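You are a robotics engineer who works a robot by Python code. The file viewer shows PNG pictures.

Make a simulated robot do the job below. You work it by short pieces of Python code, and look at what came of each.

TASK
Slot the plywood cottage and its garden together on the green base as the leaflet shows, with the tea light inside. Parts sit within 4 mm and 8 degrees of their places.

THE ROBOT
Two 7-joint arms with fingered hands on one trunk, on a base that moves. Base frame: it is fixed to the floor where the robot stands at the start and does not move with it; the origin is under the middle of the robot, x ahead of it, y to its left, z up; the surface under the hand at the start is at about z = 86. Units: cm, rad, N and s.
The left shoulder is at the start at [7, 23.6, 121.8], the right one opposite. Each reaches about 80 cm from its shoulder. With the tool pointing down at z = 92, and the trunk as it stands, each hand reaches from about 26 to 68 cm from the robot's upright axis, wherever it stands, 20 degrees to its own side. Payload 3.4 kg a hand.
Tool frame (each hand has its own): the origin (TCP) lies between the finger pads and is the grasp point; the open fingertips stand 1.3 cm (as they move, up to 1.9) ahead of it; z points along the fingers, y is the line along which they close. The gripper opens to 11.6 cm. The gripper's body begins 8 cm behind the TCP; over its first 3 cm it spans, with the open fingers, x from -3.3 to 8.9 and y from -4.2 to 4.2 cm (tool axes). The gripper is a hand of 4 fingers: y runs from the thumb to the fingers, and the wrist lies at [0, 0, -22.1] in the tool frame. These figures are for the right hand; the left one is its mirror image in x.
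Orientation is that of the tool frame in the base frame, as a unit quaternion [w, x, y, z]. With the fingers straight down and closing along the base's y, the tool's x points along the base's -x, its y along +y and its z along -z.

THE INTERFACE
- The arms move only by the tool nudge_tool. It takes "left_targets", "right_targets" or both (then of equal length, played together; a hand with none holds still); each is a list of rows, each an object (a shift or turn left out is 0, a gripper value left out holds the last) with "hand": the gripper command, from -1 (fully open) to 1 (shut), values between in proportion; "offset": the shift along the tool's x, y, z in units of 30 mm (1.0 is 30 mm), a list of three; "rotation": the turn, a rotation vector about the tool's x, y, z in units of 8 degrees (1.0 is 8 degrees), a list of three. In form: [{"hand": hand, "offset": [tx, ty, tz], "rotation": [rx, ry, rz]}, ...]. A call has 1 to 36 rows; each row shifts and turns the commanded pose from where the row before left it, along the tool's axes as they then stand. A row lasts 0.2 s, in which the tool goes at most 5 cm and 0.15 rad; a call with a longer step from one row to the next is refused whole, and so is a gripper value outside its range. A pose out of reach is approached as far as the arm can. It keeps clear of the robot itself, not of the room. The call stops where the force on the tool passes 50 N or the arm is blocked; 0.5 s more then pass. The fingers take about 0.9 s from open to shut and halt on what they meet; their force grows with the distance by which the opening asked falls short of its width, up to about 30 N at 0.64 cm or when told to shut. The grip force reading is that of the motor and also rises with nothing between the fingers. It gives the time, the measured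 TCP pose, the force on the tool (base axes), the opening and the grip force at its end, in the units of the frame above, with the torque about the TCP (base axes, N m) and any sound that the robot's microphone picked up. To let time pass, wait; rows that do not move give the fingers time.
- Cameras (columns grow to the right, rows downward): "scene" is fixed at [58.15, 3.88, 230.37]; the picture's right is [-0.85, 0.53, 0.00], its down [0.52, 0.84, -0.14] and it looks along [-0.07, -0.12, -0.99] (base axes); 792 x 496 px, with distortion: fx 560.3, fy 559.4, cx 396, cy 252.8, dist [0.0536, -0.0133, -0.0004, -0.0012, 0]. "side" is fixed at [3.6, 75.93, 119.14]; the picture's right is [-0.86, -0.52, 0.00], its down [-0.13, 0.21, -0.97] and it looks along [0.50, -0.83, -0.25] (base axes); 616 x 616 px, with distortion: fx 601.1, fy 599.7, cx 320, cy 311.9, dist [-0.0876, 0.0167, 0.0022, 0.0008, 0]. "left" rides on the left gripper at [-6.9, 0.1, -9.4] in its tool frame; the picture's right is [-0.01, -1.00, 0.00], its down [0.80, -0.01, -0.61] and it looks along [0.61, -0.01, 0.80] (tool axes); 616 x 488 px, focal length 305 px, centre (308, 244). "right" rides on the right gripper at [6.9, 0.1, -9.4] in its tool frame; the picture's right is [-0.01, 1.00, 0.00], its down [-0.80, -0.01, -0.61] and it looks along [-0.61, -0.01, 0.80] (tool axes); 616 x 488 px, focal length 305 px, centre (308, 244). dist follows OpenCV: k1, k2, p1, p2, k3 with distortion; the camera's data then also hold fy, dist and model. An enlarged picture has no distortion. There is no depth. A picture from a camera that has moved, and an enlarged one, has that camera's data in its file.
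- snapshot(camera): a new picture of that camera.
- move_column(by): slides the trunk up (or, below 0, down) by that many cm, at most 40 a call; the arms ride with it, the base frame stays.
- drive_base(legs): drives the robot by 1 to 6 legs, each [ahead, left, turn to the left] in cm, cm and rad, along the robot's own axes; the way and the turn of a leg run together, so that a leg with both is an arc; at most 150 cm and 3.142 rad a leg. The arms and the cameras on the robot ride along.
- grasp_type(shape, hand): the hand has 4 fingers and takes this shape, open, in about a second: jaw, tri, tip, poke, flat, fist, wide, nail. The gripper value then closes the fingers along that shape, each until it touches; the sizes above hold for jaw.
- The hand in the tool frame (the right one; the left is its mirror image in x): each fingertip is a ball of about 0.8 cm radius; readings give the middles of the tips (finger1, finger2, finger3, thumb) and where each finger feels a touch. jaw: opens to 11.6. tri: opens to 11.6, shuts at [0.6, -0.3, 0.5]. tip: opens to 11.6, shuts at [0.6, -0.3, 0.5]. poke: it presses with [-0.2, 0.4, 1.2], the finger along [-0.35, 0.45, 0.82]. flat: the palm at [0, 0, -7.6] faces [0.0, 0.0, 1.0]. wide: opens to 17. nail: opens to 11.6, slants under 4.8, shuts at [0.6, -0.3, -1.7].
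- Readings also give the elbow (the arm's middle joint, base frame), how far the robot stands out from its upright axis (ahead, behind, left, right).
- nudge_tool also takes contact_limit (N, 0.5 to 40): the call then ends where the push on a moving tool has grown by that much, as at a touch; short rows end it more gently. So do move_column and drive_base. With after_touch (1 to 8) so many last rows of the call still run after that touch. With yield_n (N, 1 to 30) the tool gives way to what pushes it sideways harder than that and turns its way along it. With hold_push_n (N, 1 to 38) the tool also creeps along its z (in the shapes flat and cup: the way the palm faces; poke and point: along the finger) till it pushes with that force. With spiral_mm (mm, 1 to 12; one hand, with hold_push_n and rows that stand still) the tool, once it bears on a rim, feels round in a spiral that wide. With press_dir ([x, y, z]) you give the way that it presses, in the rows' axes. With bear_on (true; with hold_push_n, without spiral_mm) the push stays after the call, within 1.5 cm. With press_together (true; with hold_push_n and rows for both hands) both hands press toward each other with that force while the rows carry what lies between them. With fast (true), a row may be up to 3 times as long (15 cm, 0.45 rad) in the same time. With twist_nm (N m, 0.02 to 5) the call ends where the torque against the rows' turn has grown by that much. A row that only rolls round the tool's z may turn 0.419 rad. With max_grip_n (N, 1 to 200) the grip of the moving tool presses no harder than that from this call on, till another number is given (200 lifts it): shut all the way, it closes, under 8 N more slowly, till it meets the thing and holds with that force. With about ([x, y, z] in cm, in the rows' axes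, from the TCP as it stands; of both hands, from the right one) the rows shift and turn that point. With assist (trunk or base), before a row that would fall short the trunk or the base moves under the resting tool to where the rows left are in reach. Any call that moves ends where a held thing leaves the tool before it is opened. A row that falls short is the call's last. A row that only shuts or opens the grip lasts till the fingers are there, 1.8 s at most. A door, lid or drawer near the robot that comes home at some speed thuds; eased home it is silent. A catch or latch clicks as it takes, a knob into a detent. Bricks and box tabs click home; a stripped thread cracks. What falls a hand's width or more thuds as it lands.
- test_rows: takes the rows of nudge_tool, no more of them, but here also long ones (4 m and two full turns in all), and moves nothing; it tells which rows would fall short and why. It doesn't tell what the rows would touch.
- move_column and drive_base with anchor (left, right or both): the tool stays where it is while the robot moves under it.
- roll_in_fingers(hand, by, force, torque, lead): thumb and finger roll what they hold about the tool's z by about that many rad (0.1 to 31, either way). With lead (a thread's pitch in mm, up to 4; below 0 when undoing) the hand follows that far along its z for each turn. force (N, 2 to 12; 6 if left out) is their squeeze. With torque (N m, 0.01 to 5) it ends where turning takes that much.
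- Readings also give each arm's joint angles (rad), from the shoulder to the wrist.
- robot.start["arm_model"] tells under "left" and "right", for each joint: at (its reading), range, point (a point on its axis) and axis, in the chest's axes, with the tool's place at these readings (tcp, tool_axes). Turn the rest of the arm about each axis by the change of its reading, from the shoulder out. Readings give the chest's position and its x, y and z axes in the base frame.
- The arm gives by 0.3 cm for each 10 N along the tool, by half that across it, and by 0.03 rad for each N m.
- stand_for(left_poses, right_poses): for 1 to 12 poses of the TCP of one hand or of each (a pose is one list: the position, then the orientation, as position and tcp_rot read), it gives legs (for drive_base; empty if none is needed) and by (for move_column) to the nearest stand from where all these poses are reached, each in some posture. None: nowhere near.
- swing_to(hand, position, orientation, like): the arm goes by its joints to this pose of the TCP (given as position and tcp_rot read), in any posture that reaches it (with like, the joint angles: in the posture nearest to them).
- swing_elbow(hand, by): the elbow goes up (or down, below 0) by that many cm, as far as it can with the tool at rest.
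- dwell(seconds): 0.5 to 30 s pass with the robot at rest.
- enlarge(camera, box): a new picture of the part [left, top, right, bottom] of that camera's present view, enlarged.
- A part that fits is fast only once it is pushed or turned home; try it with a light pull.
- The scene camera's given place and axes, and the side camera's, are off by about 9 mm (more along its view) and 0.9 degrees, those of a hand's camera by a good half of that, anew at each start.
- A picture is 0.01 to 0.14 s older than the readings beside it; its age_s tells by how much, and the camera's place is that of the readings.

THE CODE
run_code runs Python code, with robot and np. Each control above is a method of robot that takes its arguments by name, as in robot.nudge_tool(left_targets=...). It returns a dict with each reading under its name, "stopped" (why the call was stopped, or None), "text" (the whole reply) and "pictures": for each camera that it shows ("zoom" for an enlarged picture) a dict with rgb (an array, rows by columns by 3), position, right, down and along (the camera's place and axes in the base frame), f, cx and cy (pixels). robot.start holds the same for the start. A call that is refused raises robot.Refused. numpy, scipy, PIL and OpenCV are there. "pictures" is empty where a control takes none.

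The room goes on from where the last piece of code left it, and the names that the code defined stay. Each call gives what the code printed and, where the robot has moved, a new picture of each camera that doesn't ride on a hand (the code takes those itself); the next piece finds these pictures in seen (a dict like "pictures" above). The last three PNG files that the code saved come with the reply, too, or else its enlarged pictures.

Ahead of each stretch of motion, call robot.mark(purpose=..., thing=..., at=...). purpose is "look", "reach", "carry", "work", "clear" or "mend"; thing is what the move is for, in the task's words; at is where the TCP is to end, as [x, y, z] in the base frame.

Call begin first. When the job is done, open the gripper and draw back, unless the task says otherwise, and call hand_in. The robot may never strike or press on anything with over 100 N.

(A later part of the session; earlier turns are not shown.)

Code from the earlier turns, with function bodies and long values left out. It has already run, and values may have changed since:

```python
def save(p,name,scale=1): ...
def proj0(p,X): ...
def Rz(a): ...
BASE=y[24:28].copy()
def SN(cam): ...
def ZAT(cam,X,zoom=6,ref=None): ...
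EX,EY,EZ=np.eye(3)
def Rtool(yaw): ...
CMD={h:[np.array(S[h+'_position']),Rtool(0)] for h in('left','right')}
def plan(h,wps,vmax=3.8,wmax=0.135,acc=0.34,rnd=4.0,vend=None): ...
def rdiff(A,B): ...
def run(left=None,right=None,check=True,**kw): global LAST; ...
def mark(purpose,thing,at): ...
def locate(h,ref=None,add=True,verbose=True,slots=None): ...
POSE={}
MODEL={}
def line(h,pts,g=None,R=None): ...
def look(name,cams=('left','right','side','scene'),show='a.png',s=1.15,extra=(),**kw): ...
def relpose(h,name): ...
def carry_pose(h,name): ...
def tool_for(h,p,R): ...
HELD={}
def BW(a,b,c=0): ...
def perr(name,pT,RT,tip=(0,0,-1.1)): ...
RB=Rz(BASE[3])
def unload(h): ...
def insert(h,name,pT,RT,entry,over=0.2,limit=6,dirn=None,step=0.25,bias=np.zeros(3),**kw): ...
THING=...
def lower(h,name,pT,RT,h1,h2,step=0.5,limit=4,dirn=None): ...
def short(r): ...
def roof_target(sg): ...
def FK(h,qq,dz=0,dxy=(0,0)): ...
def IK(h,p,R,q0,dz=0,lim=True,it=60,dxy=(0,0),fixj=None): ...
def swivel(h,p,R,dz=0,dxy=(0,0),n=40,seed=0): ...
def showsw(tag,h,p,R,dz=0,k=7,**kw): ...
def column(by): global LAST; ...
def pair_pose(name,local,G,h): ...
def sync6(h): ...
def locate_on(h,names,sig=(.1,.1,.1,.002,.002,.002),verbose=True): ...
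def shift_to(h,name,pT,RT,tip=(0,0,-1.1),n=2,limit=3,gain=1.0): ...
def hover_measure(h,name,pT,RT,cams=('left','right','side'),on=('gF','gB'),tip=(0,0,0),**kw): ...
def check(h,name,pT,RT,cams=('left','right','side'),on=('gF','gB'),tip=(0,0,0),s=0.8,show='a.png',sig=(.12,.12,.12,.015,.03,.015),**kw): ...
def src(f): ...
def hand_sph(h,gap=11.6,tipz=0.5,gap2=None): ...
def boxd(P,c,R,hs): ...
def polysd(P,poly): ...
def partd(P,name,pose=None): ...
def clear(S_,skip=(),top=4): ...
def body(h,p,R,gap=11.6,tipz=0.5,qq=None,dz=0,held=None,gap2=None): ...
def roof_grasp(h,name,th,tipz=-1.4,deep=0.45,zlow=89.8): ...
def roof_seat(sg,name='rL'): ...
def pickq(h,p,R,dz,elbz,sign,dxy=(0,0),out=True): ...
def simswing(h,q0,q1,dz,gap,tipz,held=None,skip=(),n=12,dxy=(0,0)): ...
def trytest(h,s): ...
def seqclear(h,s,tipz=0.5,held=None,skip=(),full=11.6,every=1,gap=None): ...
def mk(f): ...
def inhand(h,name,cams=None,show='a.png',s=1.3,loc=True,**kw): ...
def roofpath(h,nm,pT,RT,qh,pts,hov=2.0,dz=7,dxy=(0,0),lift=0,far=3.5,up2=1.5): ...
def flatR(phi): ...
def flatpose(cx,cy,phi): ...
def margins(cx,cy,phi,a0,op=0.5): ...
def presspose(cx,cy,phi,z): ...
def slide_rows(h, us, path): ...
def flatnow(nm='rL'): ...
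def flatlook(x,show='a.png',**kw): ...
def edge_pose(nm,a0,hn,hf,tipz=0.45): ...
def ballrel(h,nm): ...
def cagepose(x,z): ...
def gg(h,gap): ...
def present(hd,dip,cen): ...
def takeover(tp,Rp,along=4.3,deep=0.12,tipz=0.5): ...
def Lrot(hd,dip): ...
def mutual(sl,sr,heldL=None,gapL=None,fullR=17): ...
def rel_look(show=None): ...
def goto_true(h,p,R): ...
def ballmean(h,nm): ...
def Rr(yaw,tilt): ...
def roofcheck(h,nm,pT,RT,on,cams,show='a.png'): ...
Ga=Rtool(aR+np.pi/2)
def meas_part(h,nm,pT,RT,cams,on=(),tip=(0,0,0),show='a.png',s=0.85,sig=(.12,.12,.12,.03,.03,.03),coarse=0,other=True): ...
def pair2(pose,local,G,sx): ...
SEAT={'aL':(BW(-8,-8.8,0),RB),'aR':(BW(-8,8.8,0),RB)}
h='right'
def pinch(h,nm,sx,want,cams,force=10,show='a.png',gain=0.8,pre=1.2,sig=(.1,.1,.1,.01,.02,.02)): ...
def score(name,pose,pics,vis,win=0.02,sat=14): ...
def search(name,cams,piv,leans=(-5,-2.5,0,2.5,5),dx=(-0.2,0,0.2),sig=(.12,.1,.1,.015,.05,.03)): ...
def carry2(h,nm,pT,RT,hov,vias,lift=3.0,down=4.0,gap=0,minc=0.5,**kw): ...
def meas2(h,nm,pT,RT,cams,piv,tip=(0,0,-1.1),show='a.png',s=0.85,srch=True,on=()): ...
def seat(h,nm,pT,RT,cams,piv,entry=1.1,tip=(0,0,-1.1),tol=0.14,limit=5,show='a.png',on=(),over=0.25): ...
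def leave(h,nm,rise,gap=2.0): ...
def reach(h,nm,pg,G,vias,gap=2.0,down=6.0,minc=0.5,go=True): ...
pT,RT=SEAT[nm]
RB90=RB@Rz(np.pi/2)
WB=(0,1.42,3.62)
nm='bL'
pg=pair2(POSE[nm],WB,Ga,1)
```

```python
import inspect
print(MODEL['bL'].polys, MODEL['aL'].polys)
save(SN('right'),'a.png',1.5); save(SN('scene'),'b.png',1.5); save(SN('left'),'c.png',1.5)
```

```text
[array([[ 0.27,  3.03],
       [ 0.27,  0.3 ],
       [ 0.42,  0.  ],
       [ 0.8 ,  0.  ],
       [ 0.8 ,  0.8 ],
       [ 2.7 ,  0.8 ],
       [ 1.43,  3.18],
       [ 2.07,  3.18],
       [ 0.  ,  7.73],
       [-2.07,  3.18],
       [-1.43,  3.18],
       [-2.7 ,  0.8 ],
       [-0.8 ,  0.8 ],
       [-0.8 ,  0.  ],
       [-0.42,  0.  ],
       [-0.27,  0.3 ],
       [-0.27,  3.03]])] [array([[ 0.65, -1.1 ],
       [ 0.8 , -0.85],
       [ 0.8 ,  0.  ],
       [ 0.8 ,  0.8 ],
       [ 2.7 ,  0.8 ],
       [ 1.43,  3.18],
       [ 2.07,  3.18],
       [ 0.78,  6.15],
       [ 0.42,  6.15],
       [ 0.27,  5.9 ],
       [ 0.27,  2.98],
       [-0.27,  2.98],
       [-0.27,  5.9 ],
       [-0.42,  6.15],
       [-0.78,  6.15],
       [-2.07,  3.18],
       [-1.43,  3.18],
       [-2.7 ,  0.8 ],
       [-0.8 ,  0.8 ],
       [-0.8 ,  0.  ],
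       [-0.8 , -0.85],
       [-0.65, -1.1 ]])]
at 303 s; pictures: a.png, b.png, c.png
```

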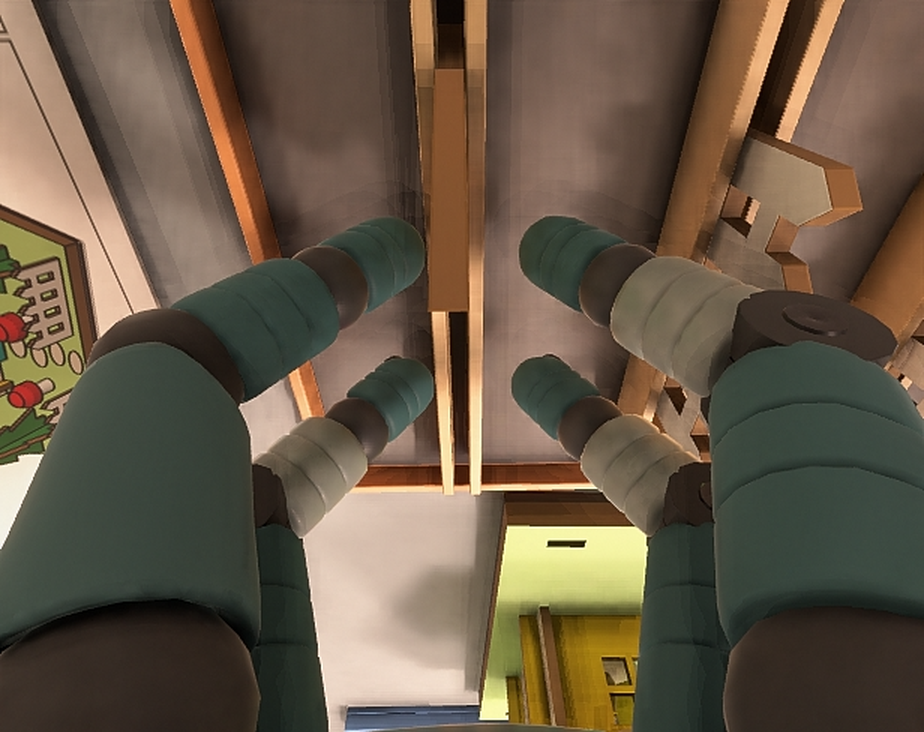

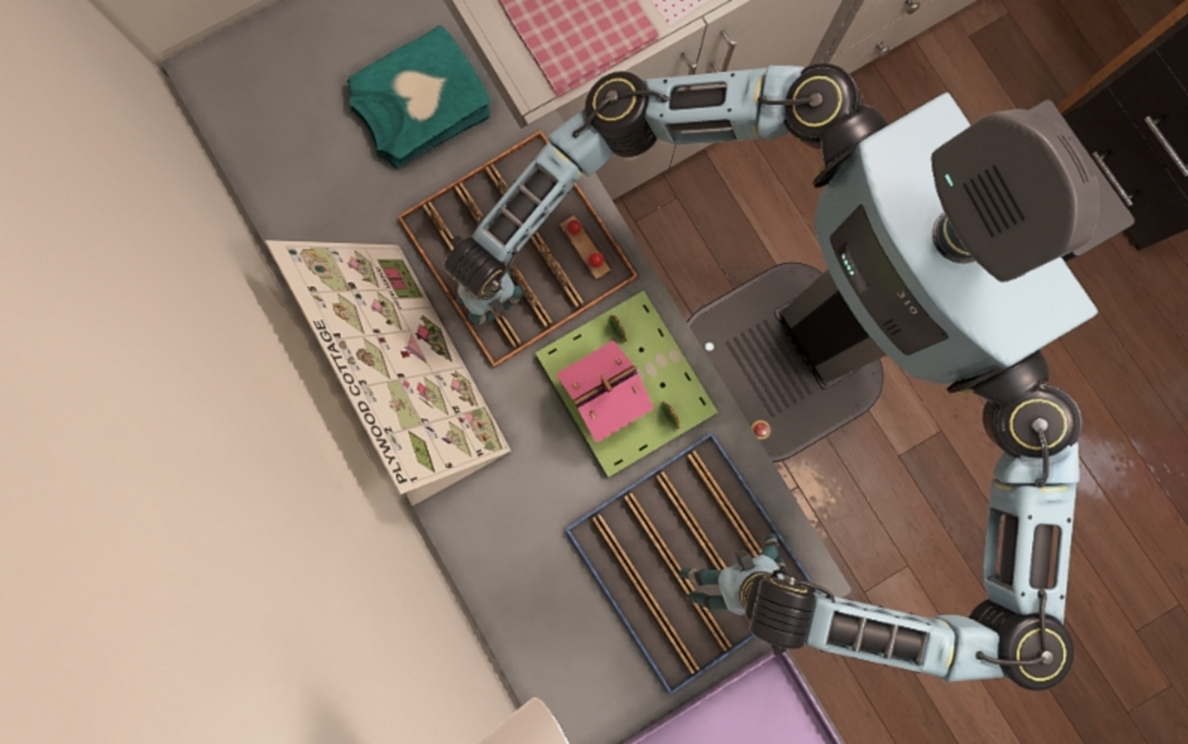

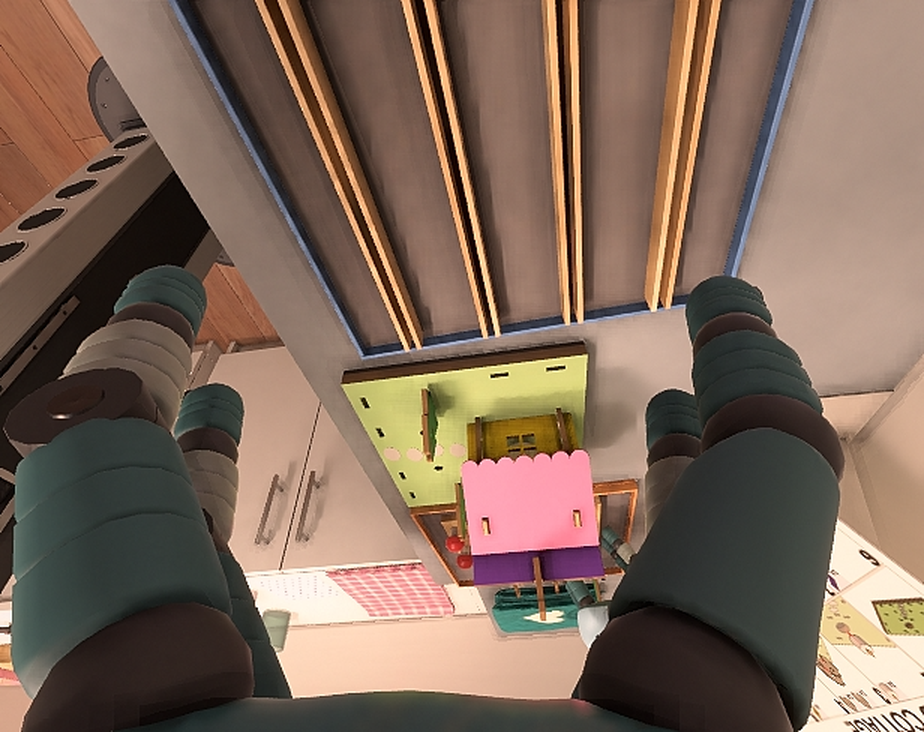

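```python
h='right'; nm='bL'
r=pinch(h,nm,1,WB,('right',)); ballrel(h,nm)
save(SN('right'),'b.png',1.5)
```

```text
bL pos [ 56.684 -35.837  86.593] moved [-0.026  0.082  0.018] [0.09 0.35 0.79] sd [0.009 0.026 0.072] [0.44 0.19 0.37] | right 81/81 0.06mm
grip point [-0.331  1.268  3.184]
right t=304.3 pos [ 56.45 -32.58  90.63] meas-cmd [-0.414 -0.112 -0.331] rot [ 0.31  0.49 -0.47] F [0.5, 0.4, -0.3] T [0.03, -0.03, -0.02] gap 0.03 gf 9.9
   > right_touch: [[1.96, 0.31, 0.44], -, -, [1.93, -0.23, 0.54]]
   > right joints allow a turn about the tool's z of: [2.793, -3.316]
[[1.93, 0.8, 0.39], [-1.9, 0.48, 0.35], [-1.87, -0.67, 0.45], [1.89, -0.84, 0.39]]
[(12.48, [0.3, -3.5, -0.8]), (11.93, [0.4, -2.8, 0.0]), (11.15, [-0.1, -4.5, -1.5]), (10.37, [0.3, -0.7, 4.0])]
bL pos [ 56.841 -35.875  86.634] moved [ 0.015 -0.002  0.025] [ 0.21 -0.05 -0.63] sd [0.012 0.025 0.081] [0.47 0.2  0.41] | right 89/90 0.05mm
[ 3.344 -0.224  3.931] [[0.003, -1.0, 0.005], [-0.998, -0.002, 0.065], [-0.065, -0.006, -0.998]]
balls in panel frame [[-0.79, 1.43, 3.59], [-0.48, 5.26, 3.59], [0.66, 5.24, 3.42], [0.84, 1.48, 3.49]]
at 304 s; pictures: scene, side, a.png, b.png
```

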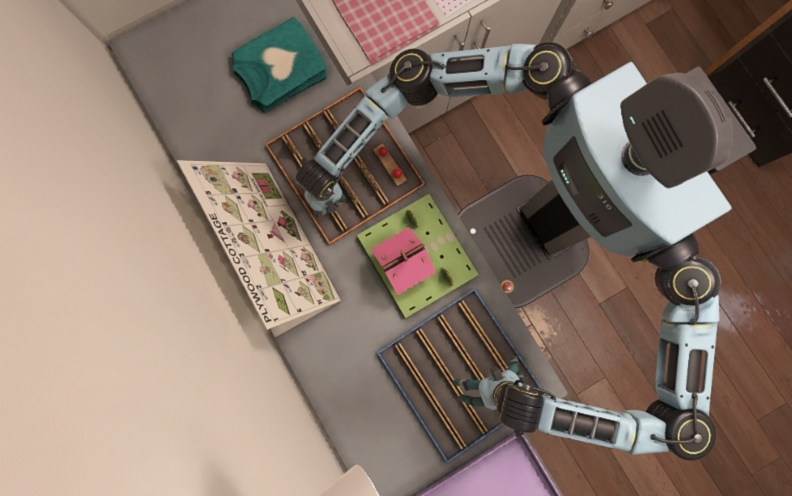

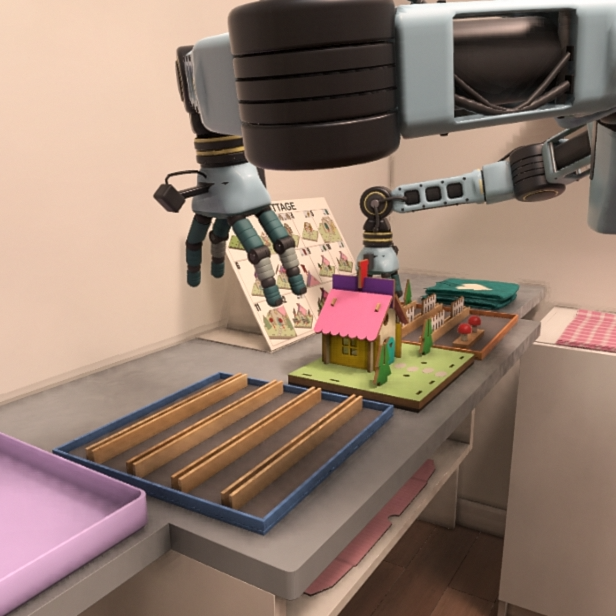

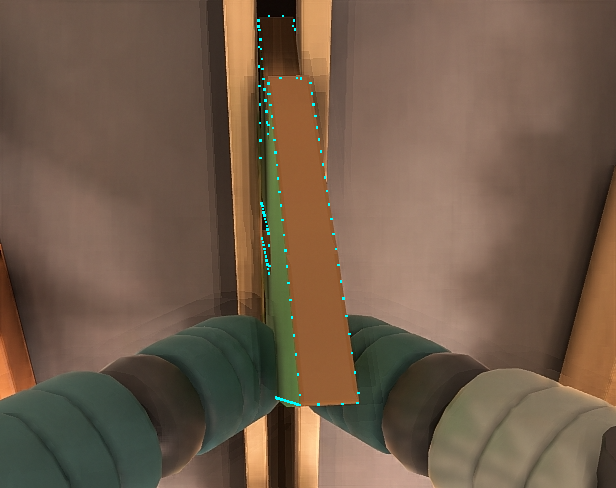

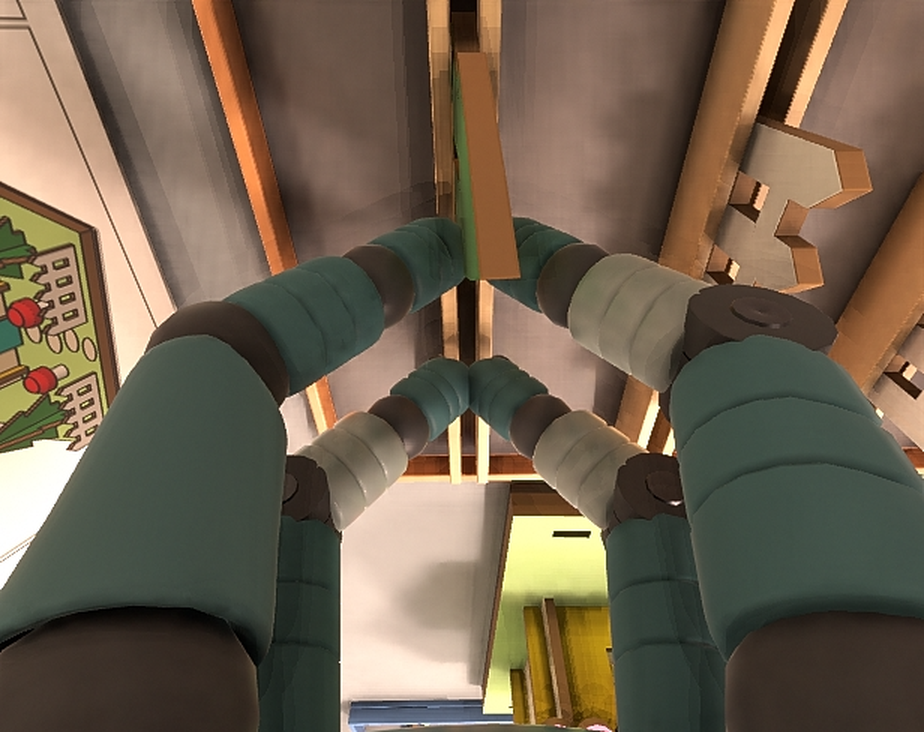

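```python
c,C=CMD[h]; mark('carry',THING[nm],c+EZ*0.9)
r=run(**{h:line(h,[c+EZ*0.35,c+EZ*0.9])})
old=HELD[h]; locate(h,add=False); carry_pose(h,nm)
look(nm,cams=('right',),sig=(.1,.15,.15,.04,.04,.03),coarse=0,ranges=(.12,.08,.05),s=1.0,show='a.png'); HELD[h]=relpose(h,nm)
print(HELD[h][0],rdiff(HELD[h][1],old[1]).round(2)); ballrel(h,nm)
save(SN('right'),'b.png',1.5)
```

```text
right t=305.2 pos [ 56.51 -32.53  91.39] meas-cmd [-0.354 -0.062 -0.471] rot [ 0.31  0.49 -0.47] F [0.8, -0.3, 0.3] T [-0.05, -0.02, 0.0] gap 0.04 gf 10.0
   > right_touch: [[2.02, 0.3, 0.4], -, -, [1.91, -0.2, 0.35]]
   > right joints allow a turn about the tool's z of: [2.793, -3.316]
right located with [] cost 0.0 tcp [ 56.512 -32.584  91.475] vs est [0. 0. 0.] vs cmd [-0.352 -0.116 -0.386] [ 0.32  0.52 -0.41]
bL pos [ 56.819 -35.843  87.56 ] moved [ 0.002 -0.004  0.035] [ 0.85 -0.19 -0.21] sd [0.013 0.029 0.106] [0.56 0.2  0.41] | right 88/90 0.05mm
[ 3.291 -0.237  3.894] [ 0.19 -0.86  0.16]
balls in panel frame [[-0.8, 1.43, 3.54], [-0.5, 5.26, 3.48], [0.51, 5.27, 3.26], [0.83, 1.48, 3.42]]
at 305 s; pictures: scene, side, a.png, b.png
```

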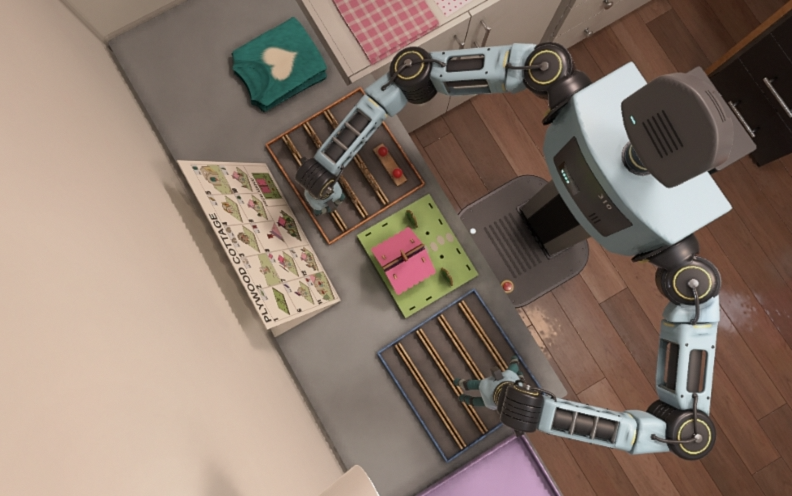

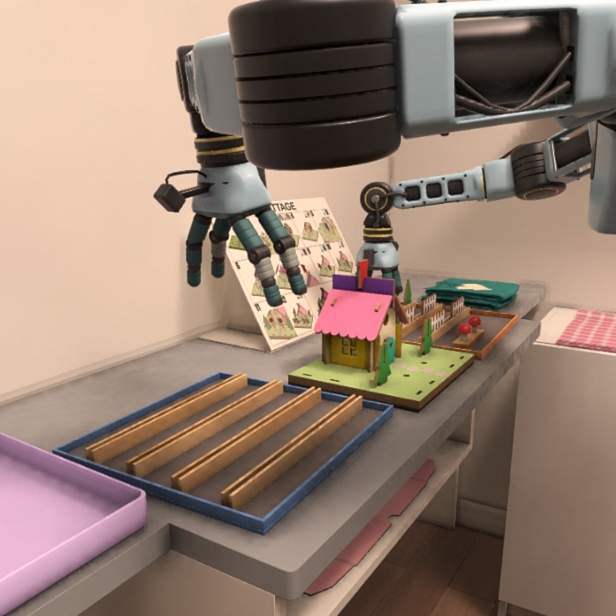

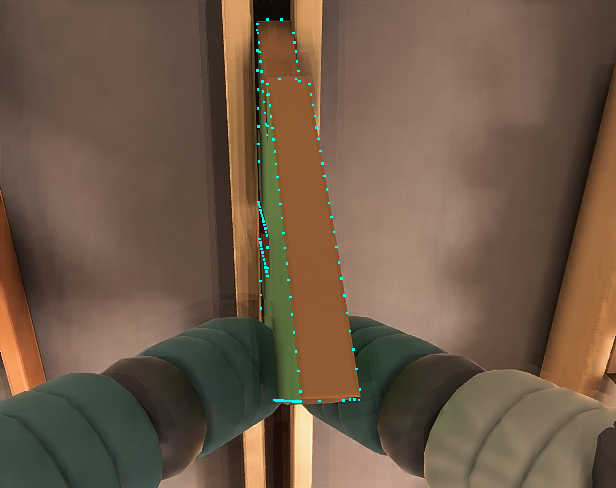

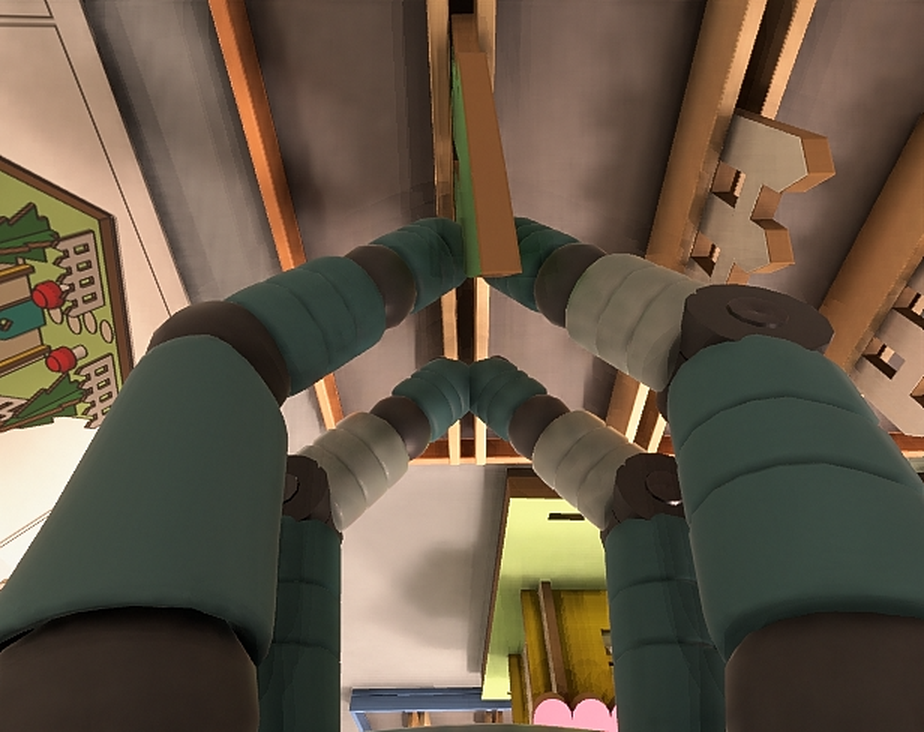

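```python
pT,RT=SEAT[nm]; print(pT,RT.round(2)); print(POSE['aL'][0],rdiff(POSE['aL'][1],RB).round(2))
tp,TT=tool_for(h,pT+EZ*6.8,RT); print(tp,TT.round(2))
c,C=CMD[h]
w=[(c+EZ*4.5,C,None),(np.array([49,-30,101.5]),None,None),(tp+EZ*3+np.array([0,-0.5,0]),TT,None),(tp+EZ*0.25,TT,None),(tp,TT,None)]
s=plan(h,w,rnd=3.5); seqclear(h,s,0.42,held=nm,skip=(nm,),gap=0); print(trytest(h,s)[:600])
```

```text
[ 39.857 -18.007  87.93 ] [[ 0. -1.  0.]
 [ 1.  0.  0.]
 [ 0.  0.  1.]]
[ 39.864 -18.013  87.96 ] [ 0.08 -0.15  0.24]
[ 36.487 -17.991  98.563] [[ 1.    0.    0.02]
 [ 0.   -1.   -0.07]
 [ 0.02  0.07 -1.  ]]
0 [ 56.9 -32.5  92.5] [ 0. -0. -1.] [(0.45, 'railR0', 'held'), (1.55, 'trayR', 'held')]
1 [ 56.9 -32.5  94.2] [ 0. -0. -1.] [(2.22, 'railR0', 'held'), (3.08, 'leaflet', 'prox')]
2 [ 56.1 -32.2  96.5] [-0. -0. -1.] [(3.75, 'leaflet', 'prox'), (4.55, 'railR0', 'held')]
3 [ 54.6 -31.7  97.9] [-0.   -0.01 -1.  ] [(5.14, 'leaflet', 'prox'), (5.3, 'f1', 'held')]
4 [ 52.7 -31.2  99.1] [-0.   -0.01 -1.  ] [(5.1, 'f1', 'held'), (6.84, 'leaflet', 'prox')]
5 [ 50.9 -30.6 100.2] [-0.01 -0.02 -1.  ] [(5.51, 'f1', 'held'), (8.37, 'railR1', 'held')]
6 [ 49.2 -29.7 101. ] [-0.01 -0.03 -1.  ] [(5.95, 'f1', 'held'), (8.53, 'f2', 'held')]
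7 [ 47.5 -28.5 101.4] [-0.   -0.03 -1.  ] [(6.36, 'f1', 'held'), (7.91, 'f2', 'held')]
8 [ 45.8 -27.1 101.5] [-0.   -0.04 -1.  ] [(6.58, 'f1', 'held'), (7.52, 'f2', 'held')]
9 [ 44.2 -25.6 101.5] [-0.   -0.05 -1.  ] [(6.94, 'f1', 'held'), (7.49, 'f2', 'held')]
10 [ 42.5 -24.  101.5] [ 0.   -0.05 -1.  ] [(7.1, 'aL', 'distal'), (7.65, 'f1', 'held')]
11 [ 40.9 -22.5 101.5] [ 0.01 -0.06 -1.  ] [(6.25, 'aL', 'held'), (8.09, 'ridge', 'prox')]
12 [ 39.2 -21.  101.5] [ 0.01 -0.06 -1.  ] [(5.12, 'aL', 'held'), (7.31, 'ridge', 'prox')]
13 [ 37.8 -19.7 101.6] [ 0.02 -0.07 -1.  ] [(4.49, 'aL', 'held'), (6.16, 'ridge', 'prox')]
14 [ 36.8 -18.8 101.3] [ 0.02 -0.07 -1.  ] [(3.82, 'aL', 'held'), (5.45, 'rR', 'held')]
15 [ 36.5 -18.2 100. ] [ 0.02 -0.07 -1.  ] [(2.43, 'aL', 'held'), (4.05, 'rR', 'held')]
16 [ 36.5 -18.   98.9] [ 0.02 -0.07 -1.  ] [(1.4, 'aL', 'held'), (3.19, 'rR', 'held')]
17 [ 36.5 -18.   98.6] [ 0.02 -0.07 -1.  ] [(1.05, 'aL', 'held'), (2.96, 'rR', 'held')]
every row is in reach
right fingertips at the last pose, as now bent (base frame): [[38.3, -18.9, 98.1], [34.5, -18.6, 98.1], [34.5, -17.5, 98.0], [38.3, -17.3, 98.0]]
at 305 s; pictures: scene, side
```

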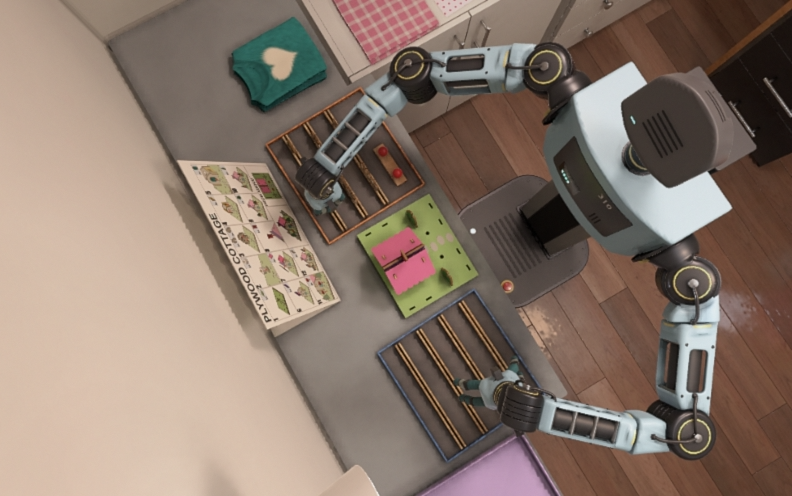

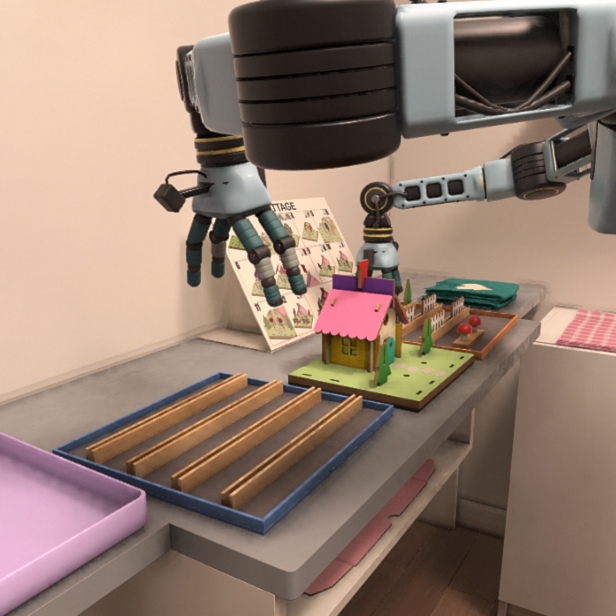

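```python
mark('carry',THING[nm],tp); r=run(**{h:s})
old=HELD[h]
e,a=meas2(h,nm,pT,RT,('right','left','side','scene'),WB,tip=(0,0,0)); print('in-hand change',rdiff(HELD[h][1],old[1]).round(2)); ballrel(h,nm)
save(SN('right'),'b.png',1.5)
```

```text
right t=309.3 pos [ 36.25 -18.11  98.49] meas-cmd [-0.237 -0.119 -0.073] rot [ 0.62  0.6  -0.15] F [0.5, -0.4, 0.1] T [0.03, -0.07, -0.02] gap 0.05 gf 9.9
   > right_touch: [[1.92, 0.32, 0.42], -, -, [1.9, -0.22, 0.44]]
   > right joints allow a turn about the tool's z of: [3.491, -2.618]
right located with ['fLi', 'fLo', 'mR', 'mL'] cost 0.6 tcp [ 36.291 -17.998  98.531] vs est [-0.029  0.019 -0.041] vs cmd [-0.197 -0.007 -0.032] [ 0.49  0.53 -0.17]
[(11.33, [0.4, 1.1, 0.4]), (11.33, [0.5, 1.1, 0.4]), (11.33, [0.4, 1.0, 0.3])]
bL pos [ 39.613 -18.089  94.519] moved [ 0.002 -0.009 -0.011] [ 0.23  0.06 -0.11] sd [0.008 0.008 0.013] [0.16 0.14 0.32] | right 85/87 0.04mm left 86/105 0.13mm side 90/100 0.16mm scene 84/114 0.14mm
bL error (normal, along, up) [-0.082  0.245  6.589] deg (roll, lean, yaw) [1.17 0.63 0.08]
in-hand change [-1.11 -0.63 -0.31]
balls in panel frame [[-0.77, 1.46, 3.66], [-0.45, 5.29, 3.56], [0.57, 5.3, 3.36], [0.87, 1.5, 3.57]]
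at 309 s; pictures: scene, side, a.png, b.png
```

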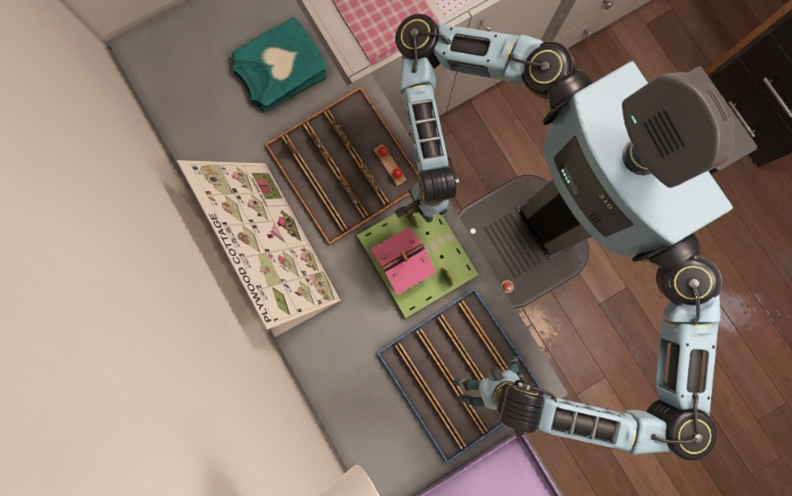

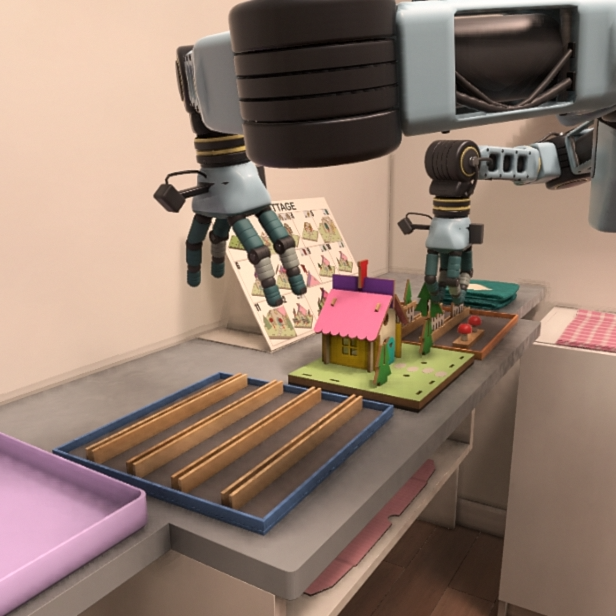

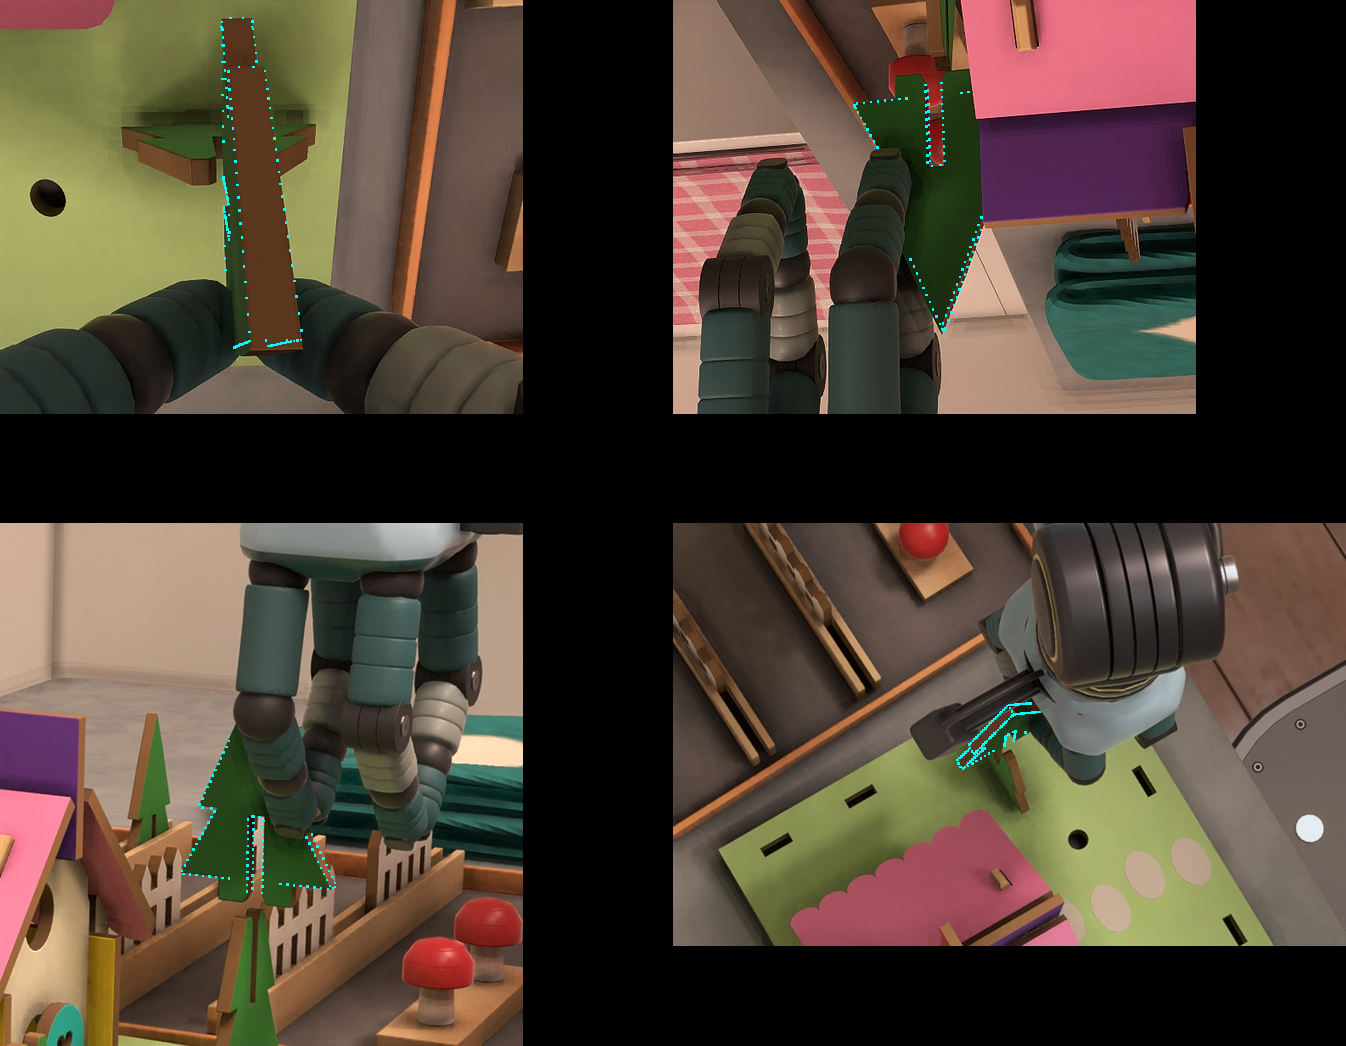

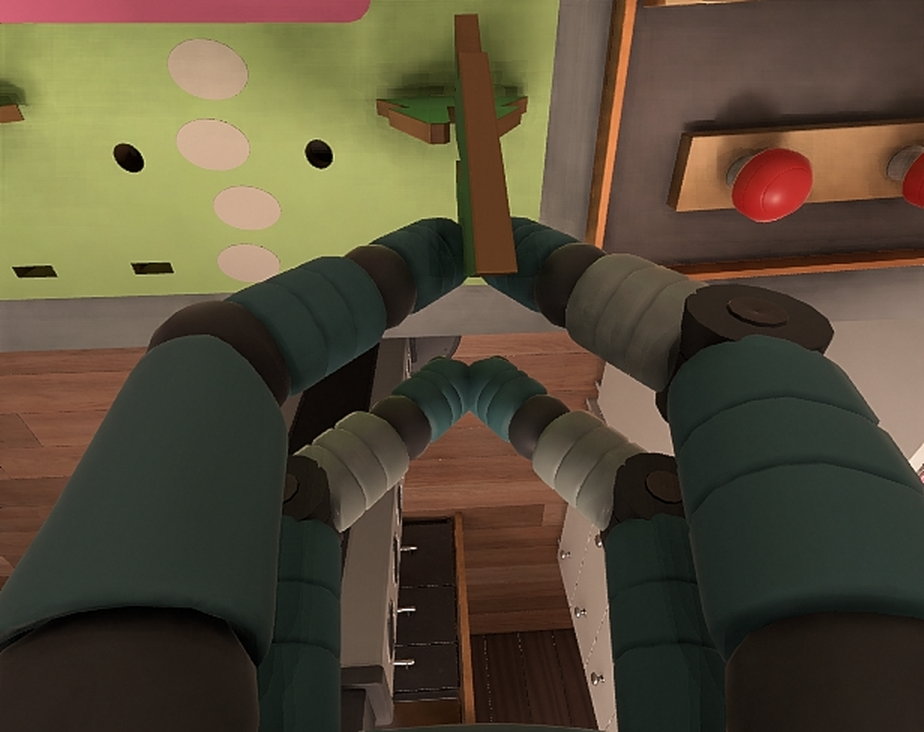

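```python
MP=[]  # pictures of the toadstools for later
def mushpics(cams=('right','side','scene','left')):
    for c_ in cams:
        for X in ((37.2,-30.1,89.3),(37.5,-37.1,89.3)):
            f=SN(c_); dz=(np.array(X)-f['position'])@f['along']
            if dz<1: continue
            u,v=proj0(f,np.array(X))[0]; Hh,W=f['rgb'].shape[:2]
            if 0<u<W and 0<v<Hh: MP.append((c_,X,ZAT(c_,np.array(X),zoom=float(np.clip(Hh/(f['f']/dz*7),1,6)),ref=f)))
mushpics(); print([(m[0],m[1]) for m in MP])
r=lower(h,nm,pT,RT,6.45,3.45,step=0.5,limit=3)
e,a=meas2(h,nm,pT,RT,('right','left','side'),WB,tip=(0,0,0),srch=False); ballrel(h,nm)
```

```text
[('right', (37.2, -30.1, 89.3)), ('side', (37.2, -30.1, 89.3)), ('side', (37.5, -37.1, 89.3)), ('scene', (37.2, -30.1, 89.3)), ('scene', (37.5, -37.1, 89.3)), ('left', (37.2, -30.1, 89.3)), ('left', (37.5, -37.1, 89.3))]
right t=311.4 pos [ 36.55 -18.08  95.26] meas-cmd [-0.101 -0.131 -0.096] rot [ 0.34  0.51 -0.01] F [-0.5, 0.3, 0.0] T [0.0, 0.0, -0.01] gap 0.05 gf 10.0
   > right_touch: [[1.93, 0.19, 0.45], -, -, [1.93, -0.31, 0.41]]
   > right joints allow a turn about the tool's z of: [3.665, -2.618]
right located with ['fLi', 'mR', 'mL'] cost 2.0 tcp [ 36.406 -17.942  95.299] vs est [-0.124  0.074 -0.028] vs cmd [-0.244  0.006 -0.058] [ 0.29  0.56 -0.1 ]
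bL pos [ 39.831 -18.02   91.389] moved [ 0.022 -0.025  0.036] [0.03 0.56 0.05] sd [0.009 0.008 0.012] [0.17 0.15 0.33] | right 84/86 0.03mm left 69/88 0.14mm side 70/79 0.14mm
bL error (normal, along, up) [-0.013  0.026  3.459] deg (roll, lean, yaw) [0.06 0.76 0.1 ]
balls in panel frame [[-0.79, 1.49, 3.61], [-0.47, 5.32, 3.52], [0.56, 5.32, 3.32], [0.85, 1.53, 3.54]]
at 311 s; pictures: scene, side, a.png
```

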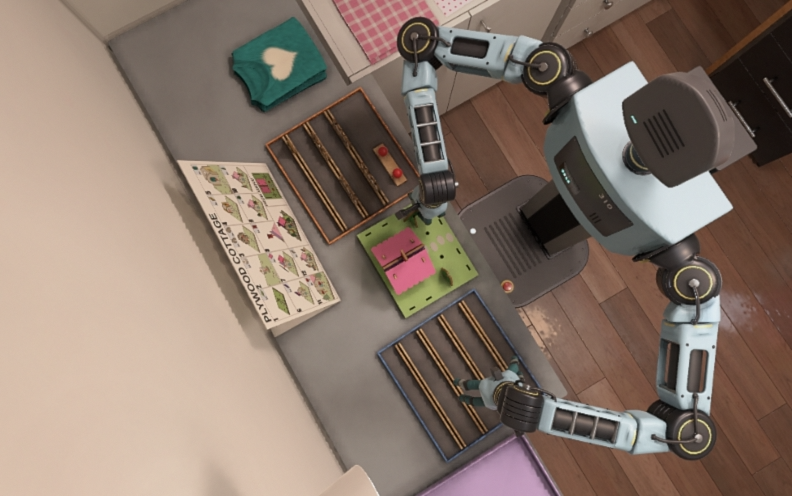

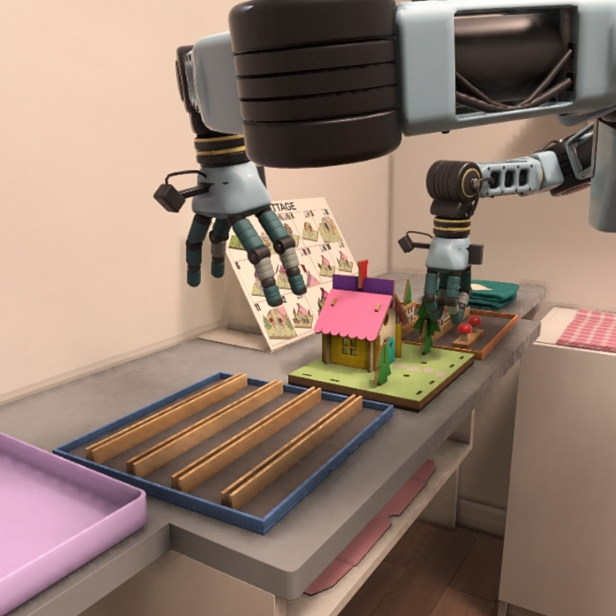

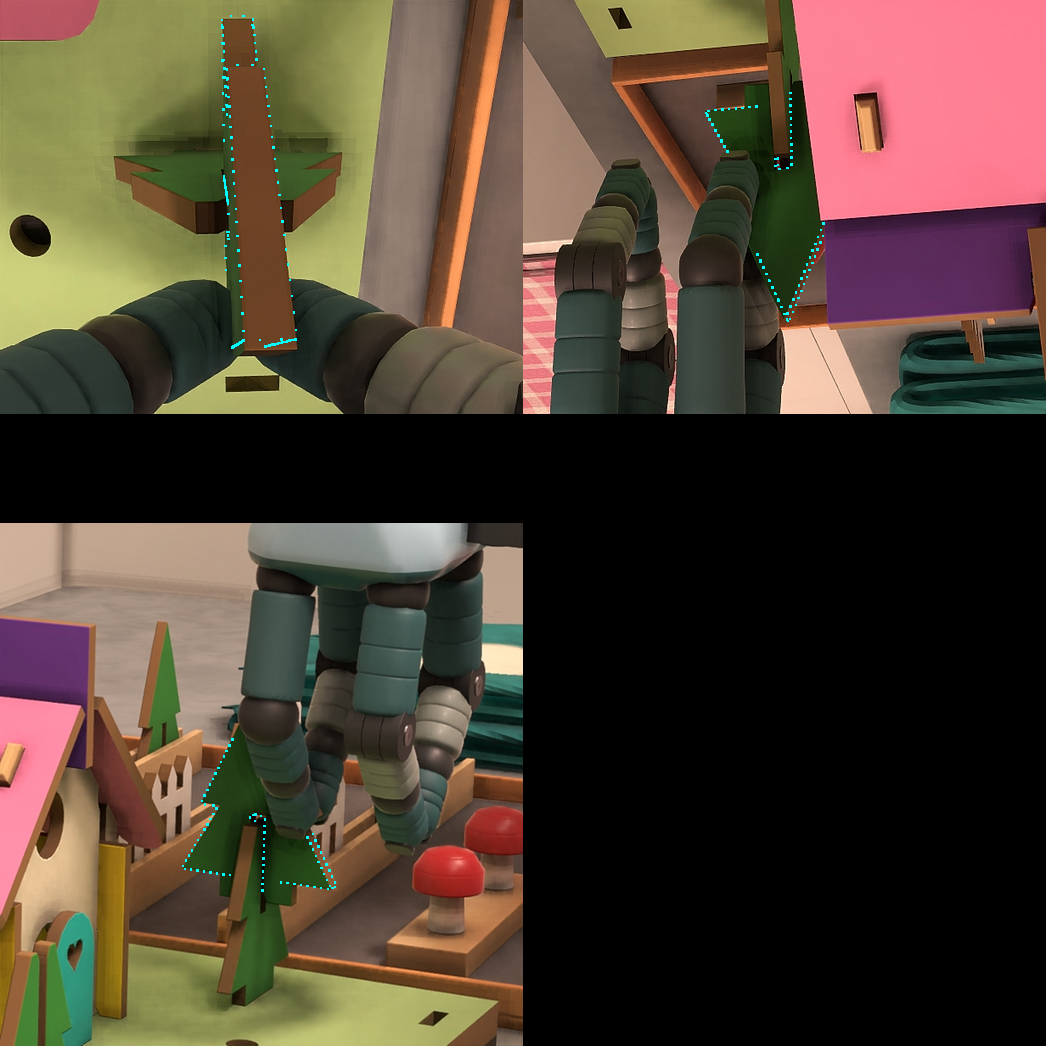

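```python
tp,TT=tool_for(h,pT,RT); print(clear(body(h,tp,TT,0.05,0.42),skip=(nm,),top=5))
r=insert(h,nm,pT,RT,3.35,over=0.25,limit=5,step=0.3)
e,a=meas2(h,nm,pT,RT,('right','left','side'),WB,tip=(0,0,0),srch=False); ballrel(h,nm)
```

```text
[(0.4, 'aL', 'distal'), (2.57, 'base', 'distal'), (2.74, 'rR', 'prox'), (3.47, 'wR', 'prox'), (4.17, 'gF', 'prox')]
right t=314.5 pos [ 36.57 -18.01  91.82] meas-cmd [-0.103 -0.029  0.176] rot [ 0.17  0.1  -0.34] F [0.4, 0.3, 4.3] T [0.01, -0.05, 0.0] gap 0.07 gf 10.1
   > right_touch: [[1.85, 0.27, 0.42], -, -, [1.92, -0.22, 0.45]]
   > right joints allow a turn about the tool's z of: [4.014, -2.793]
right located with ['fLi', 'mR'] cost 1.0 tcp [ 36.499 -17.867  91.811] vs est [-0.087  0.03  -0.026] vs cmd [-0.174  0.114  0.167] [ 0.12  0.1  -0.42]
bL pos [ 39.919 -17.955  87.943] moved [-0.004  0.065  0.01 ] [-0.39  0.31 -0.21] sd [0.012 0.007 0.013] [0.15 0.19 0.42] | right 79/80 0.08mm left 58/78 0.12mm side 52/62 0.11mm
bL error (normal, along, up) [ 0.052 -0.062  0.013] deg (roll, lean, yaw) [-0.85  0.49 -0.54]
balls in panel frame [[-0.79, 1.42, 3.61], [-0.48, 5.25, 3.54], [0.54, 5.26, 3.35], [0.85, 1.47, 3.55]]
at 315 s; pictures: scene, side, a.png
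```

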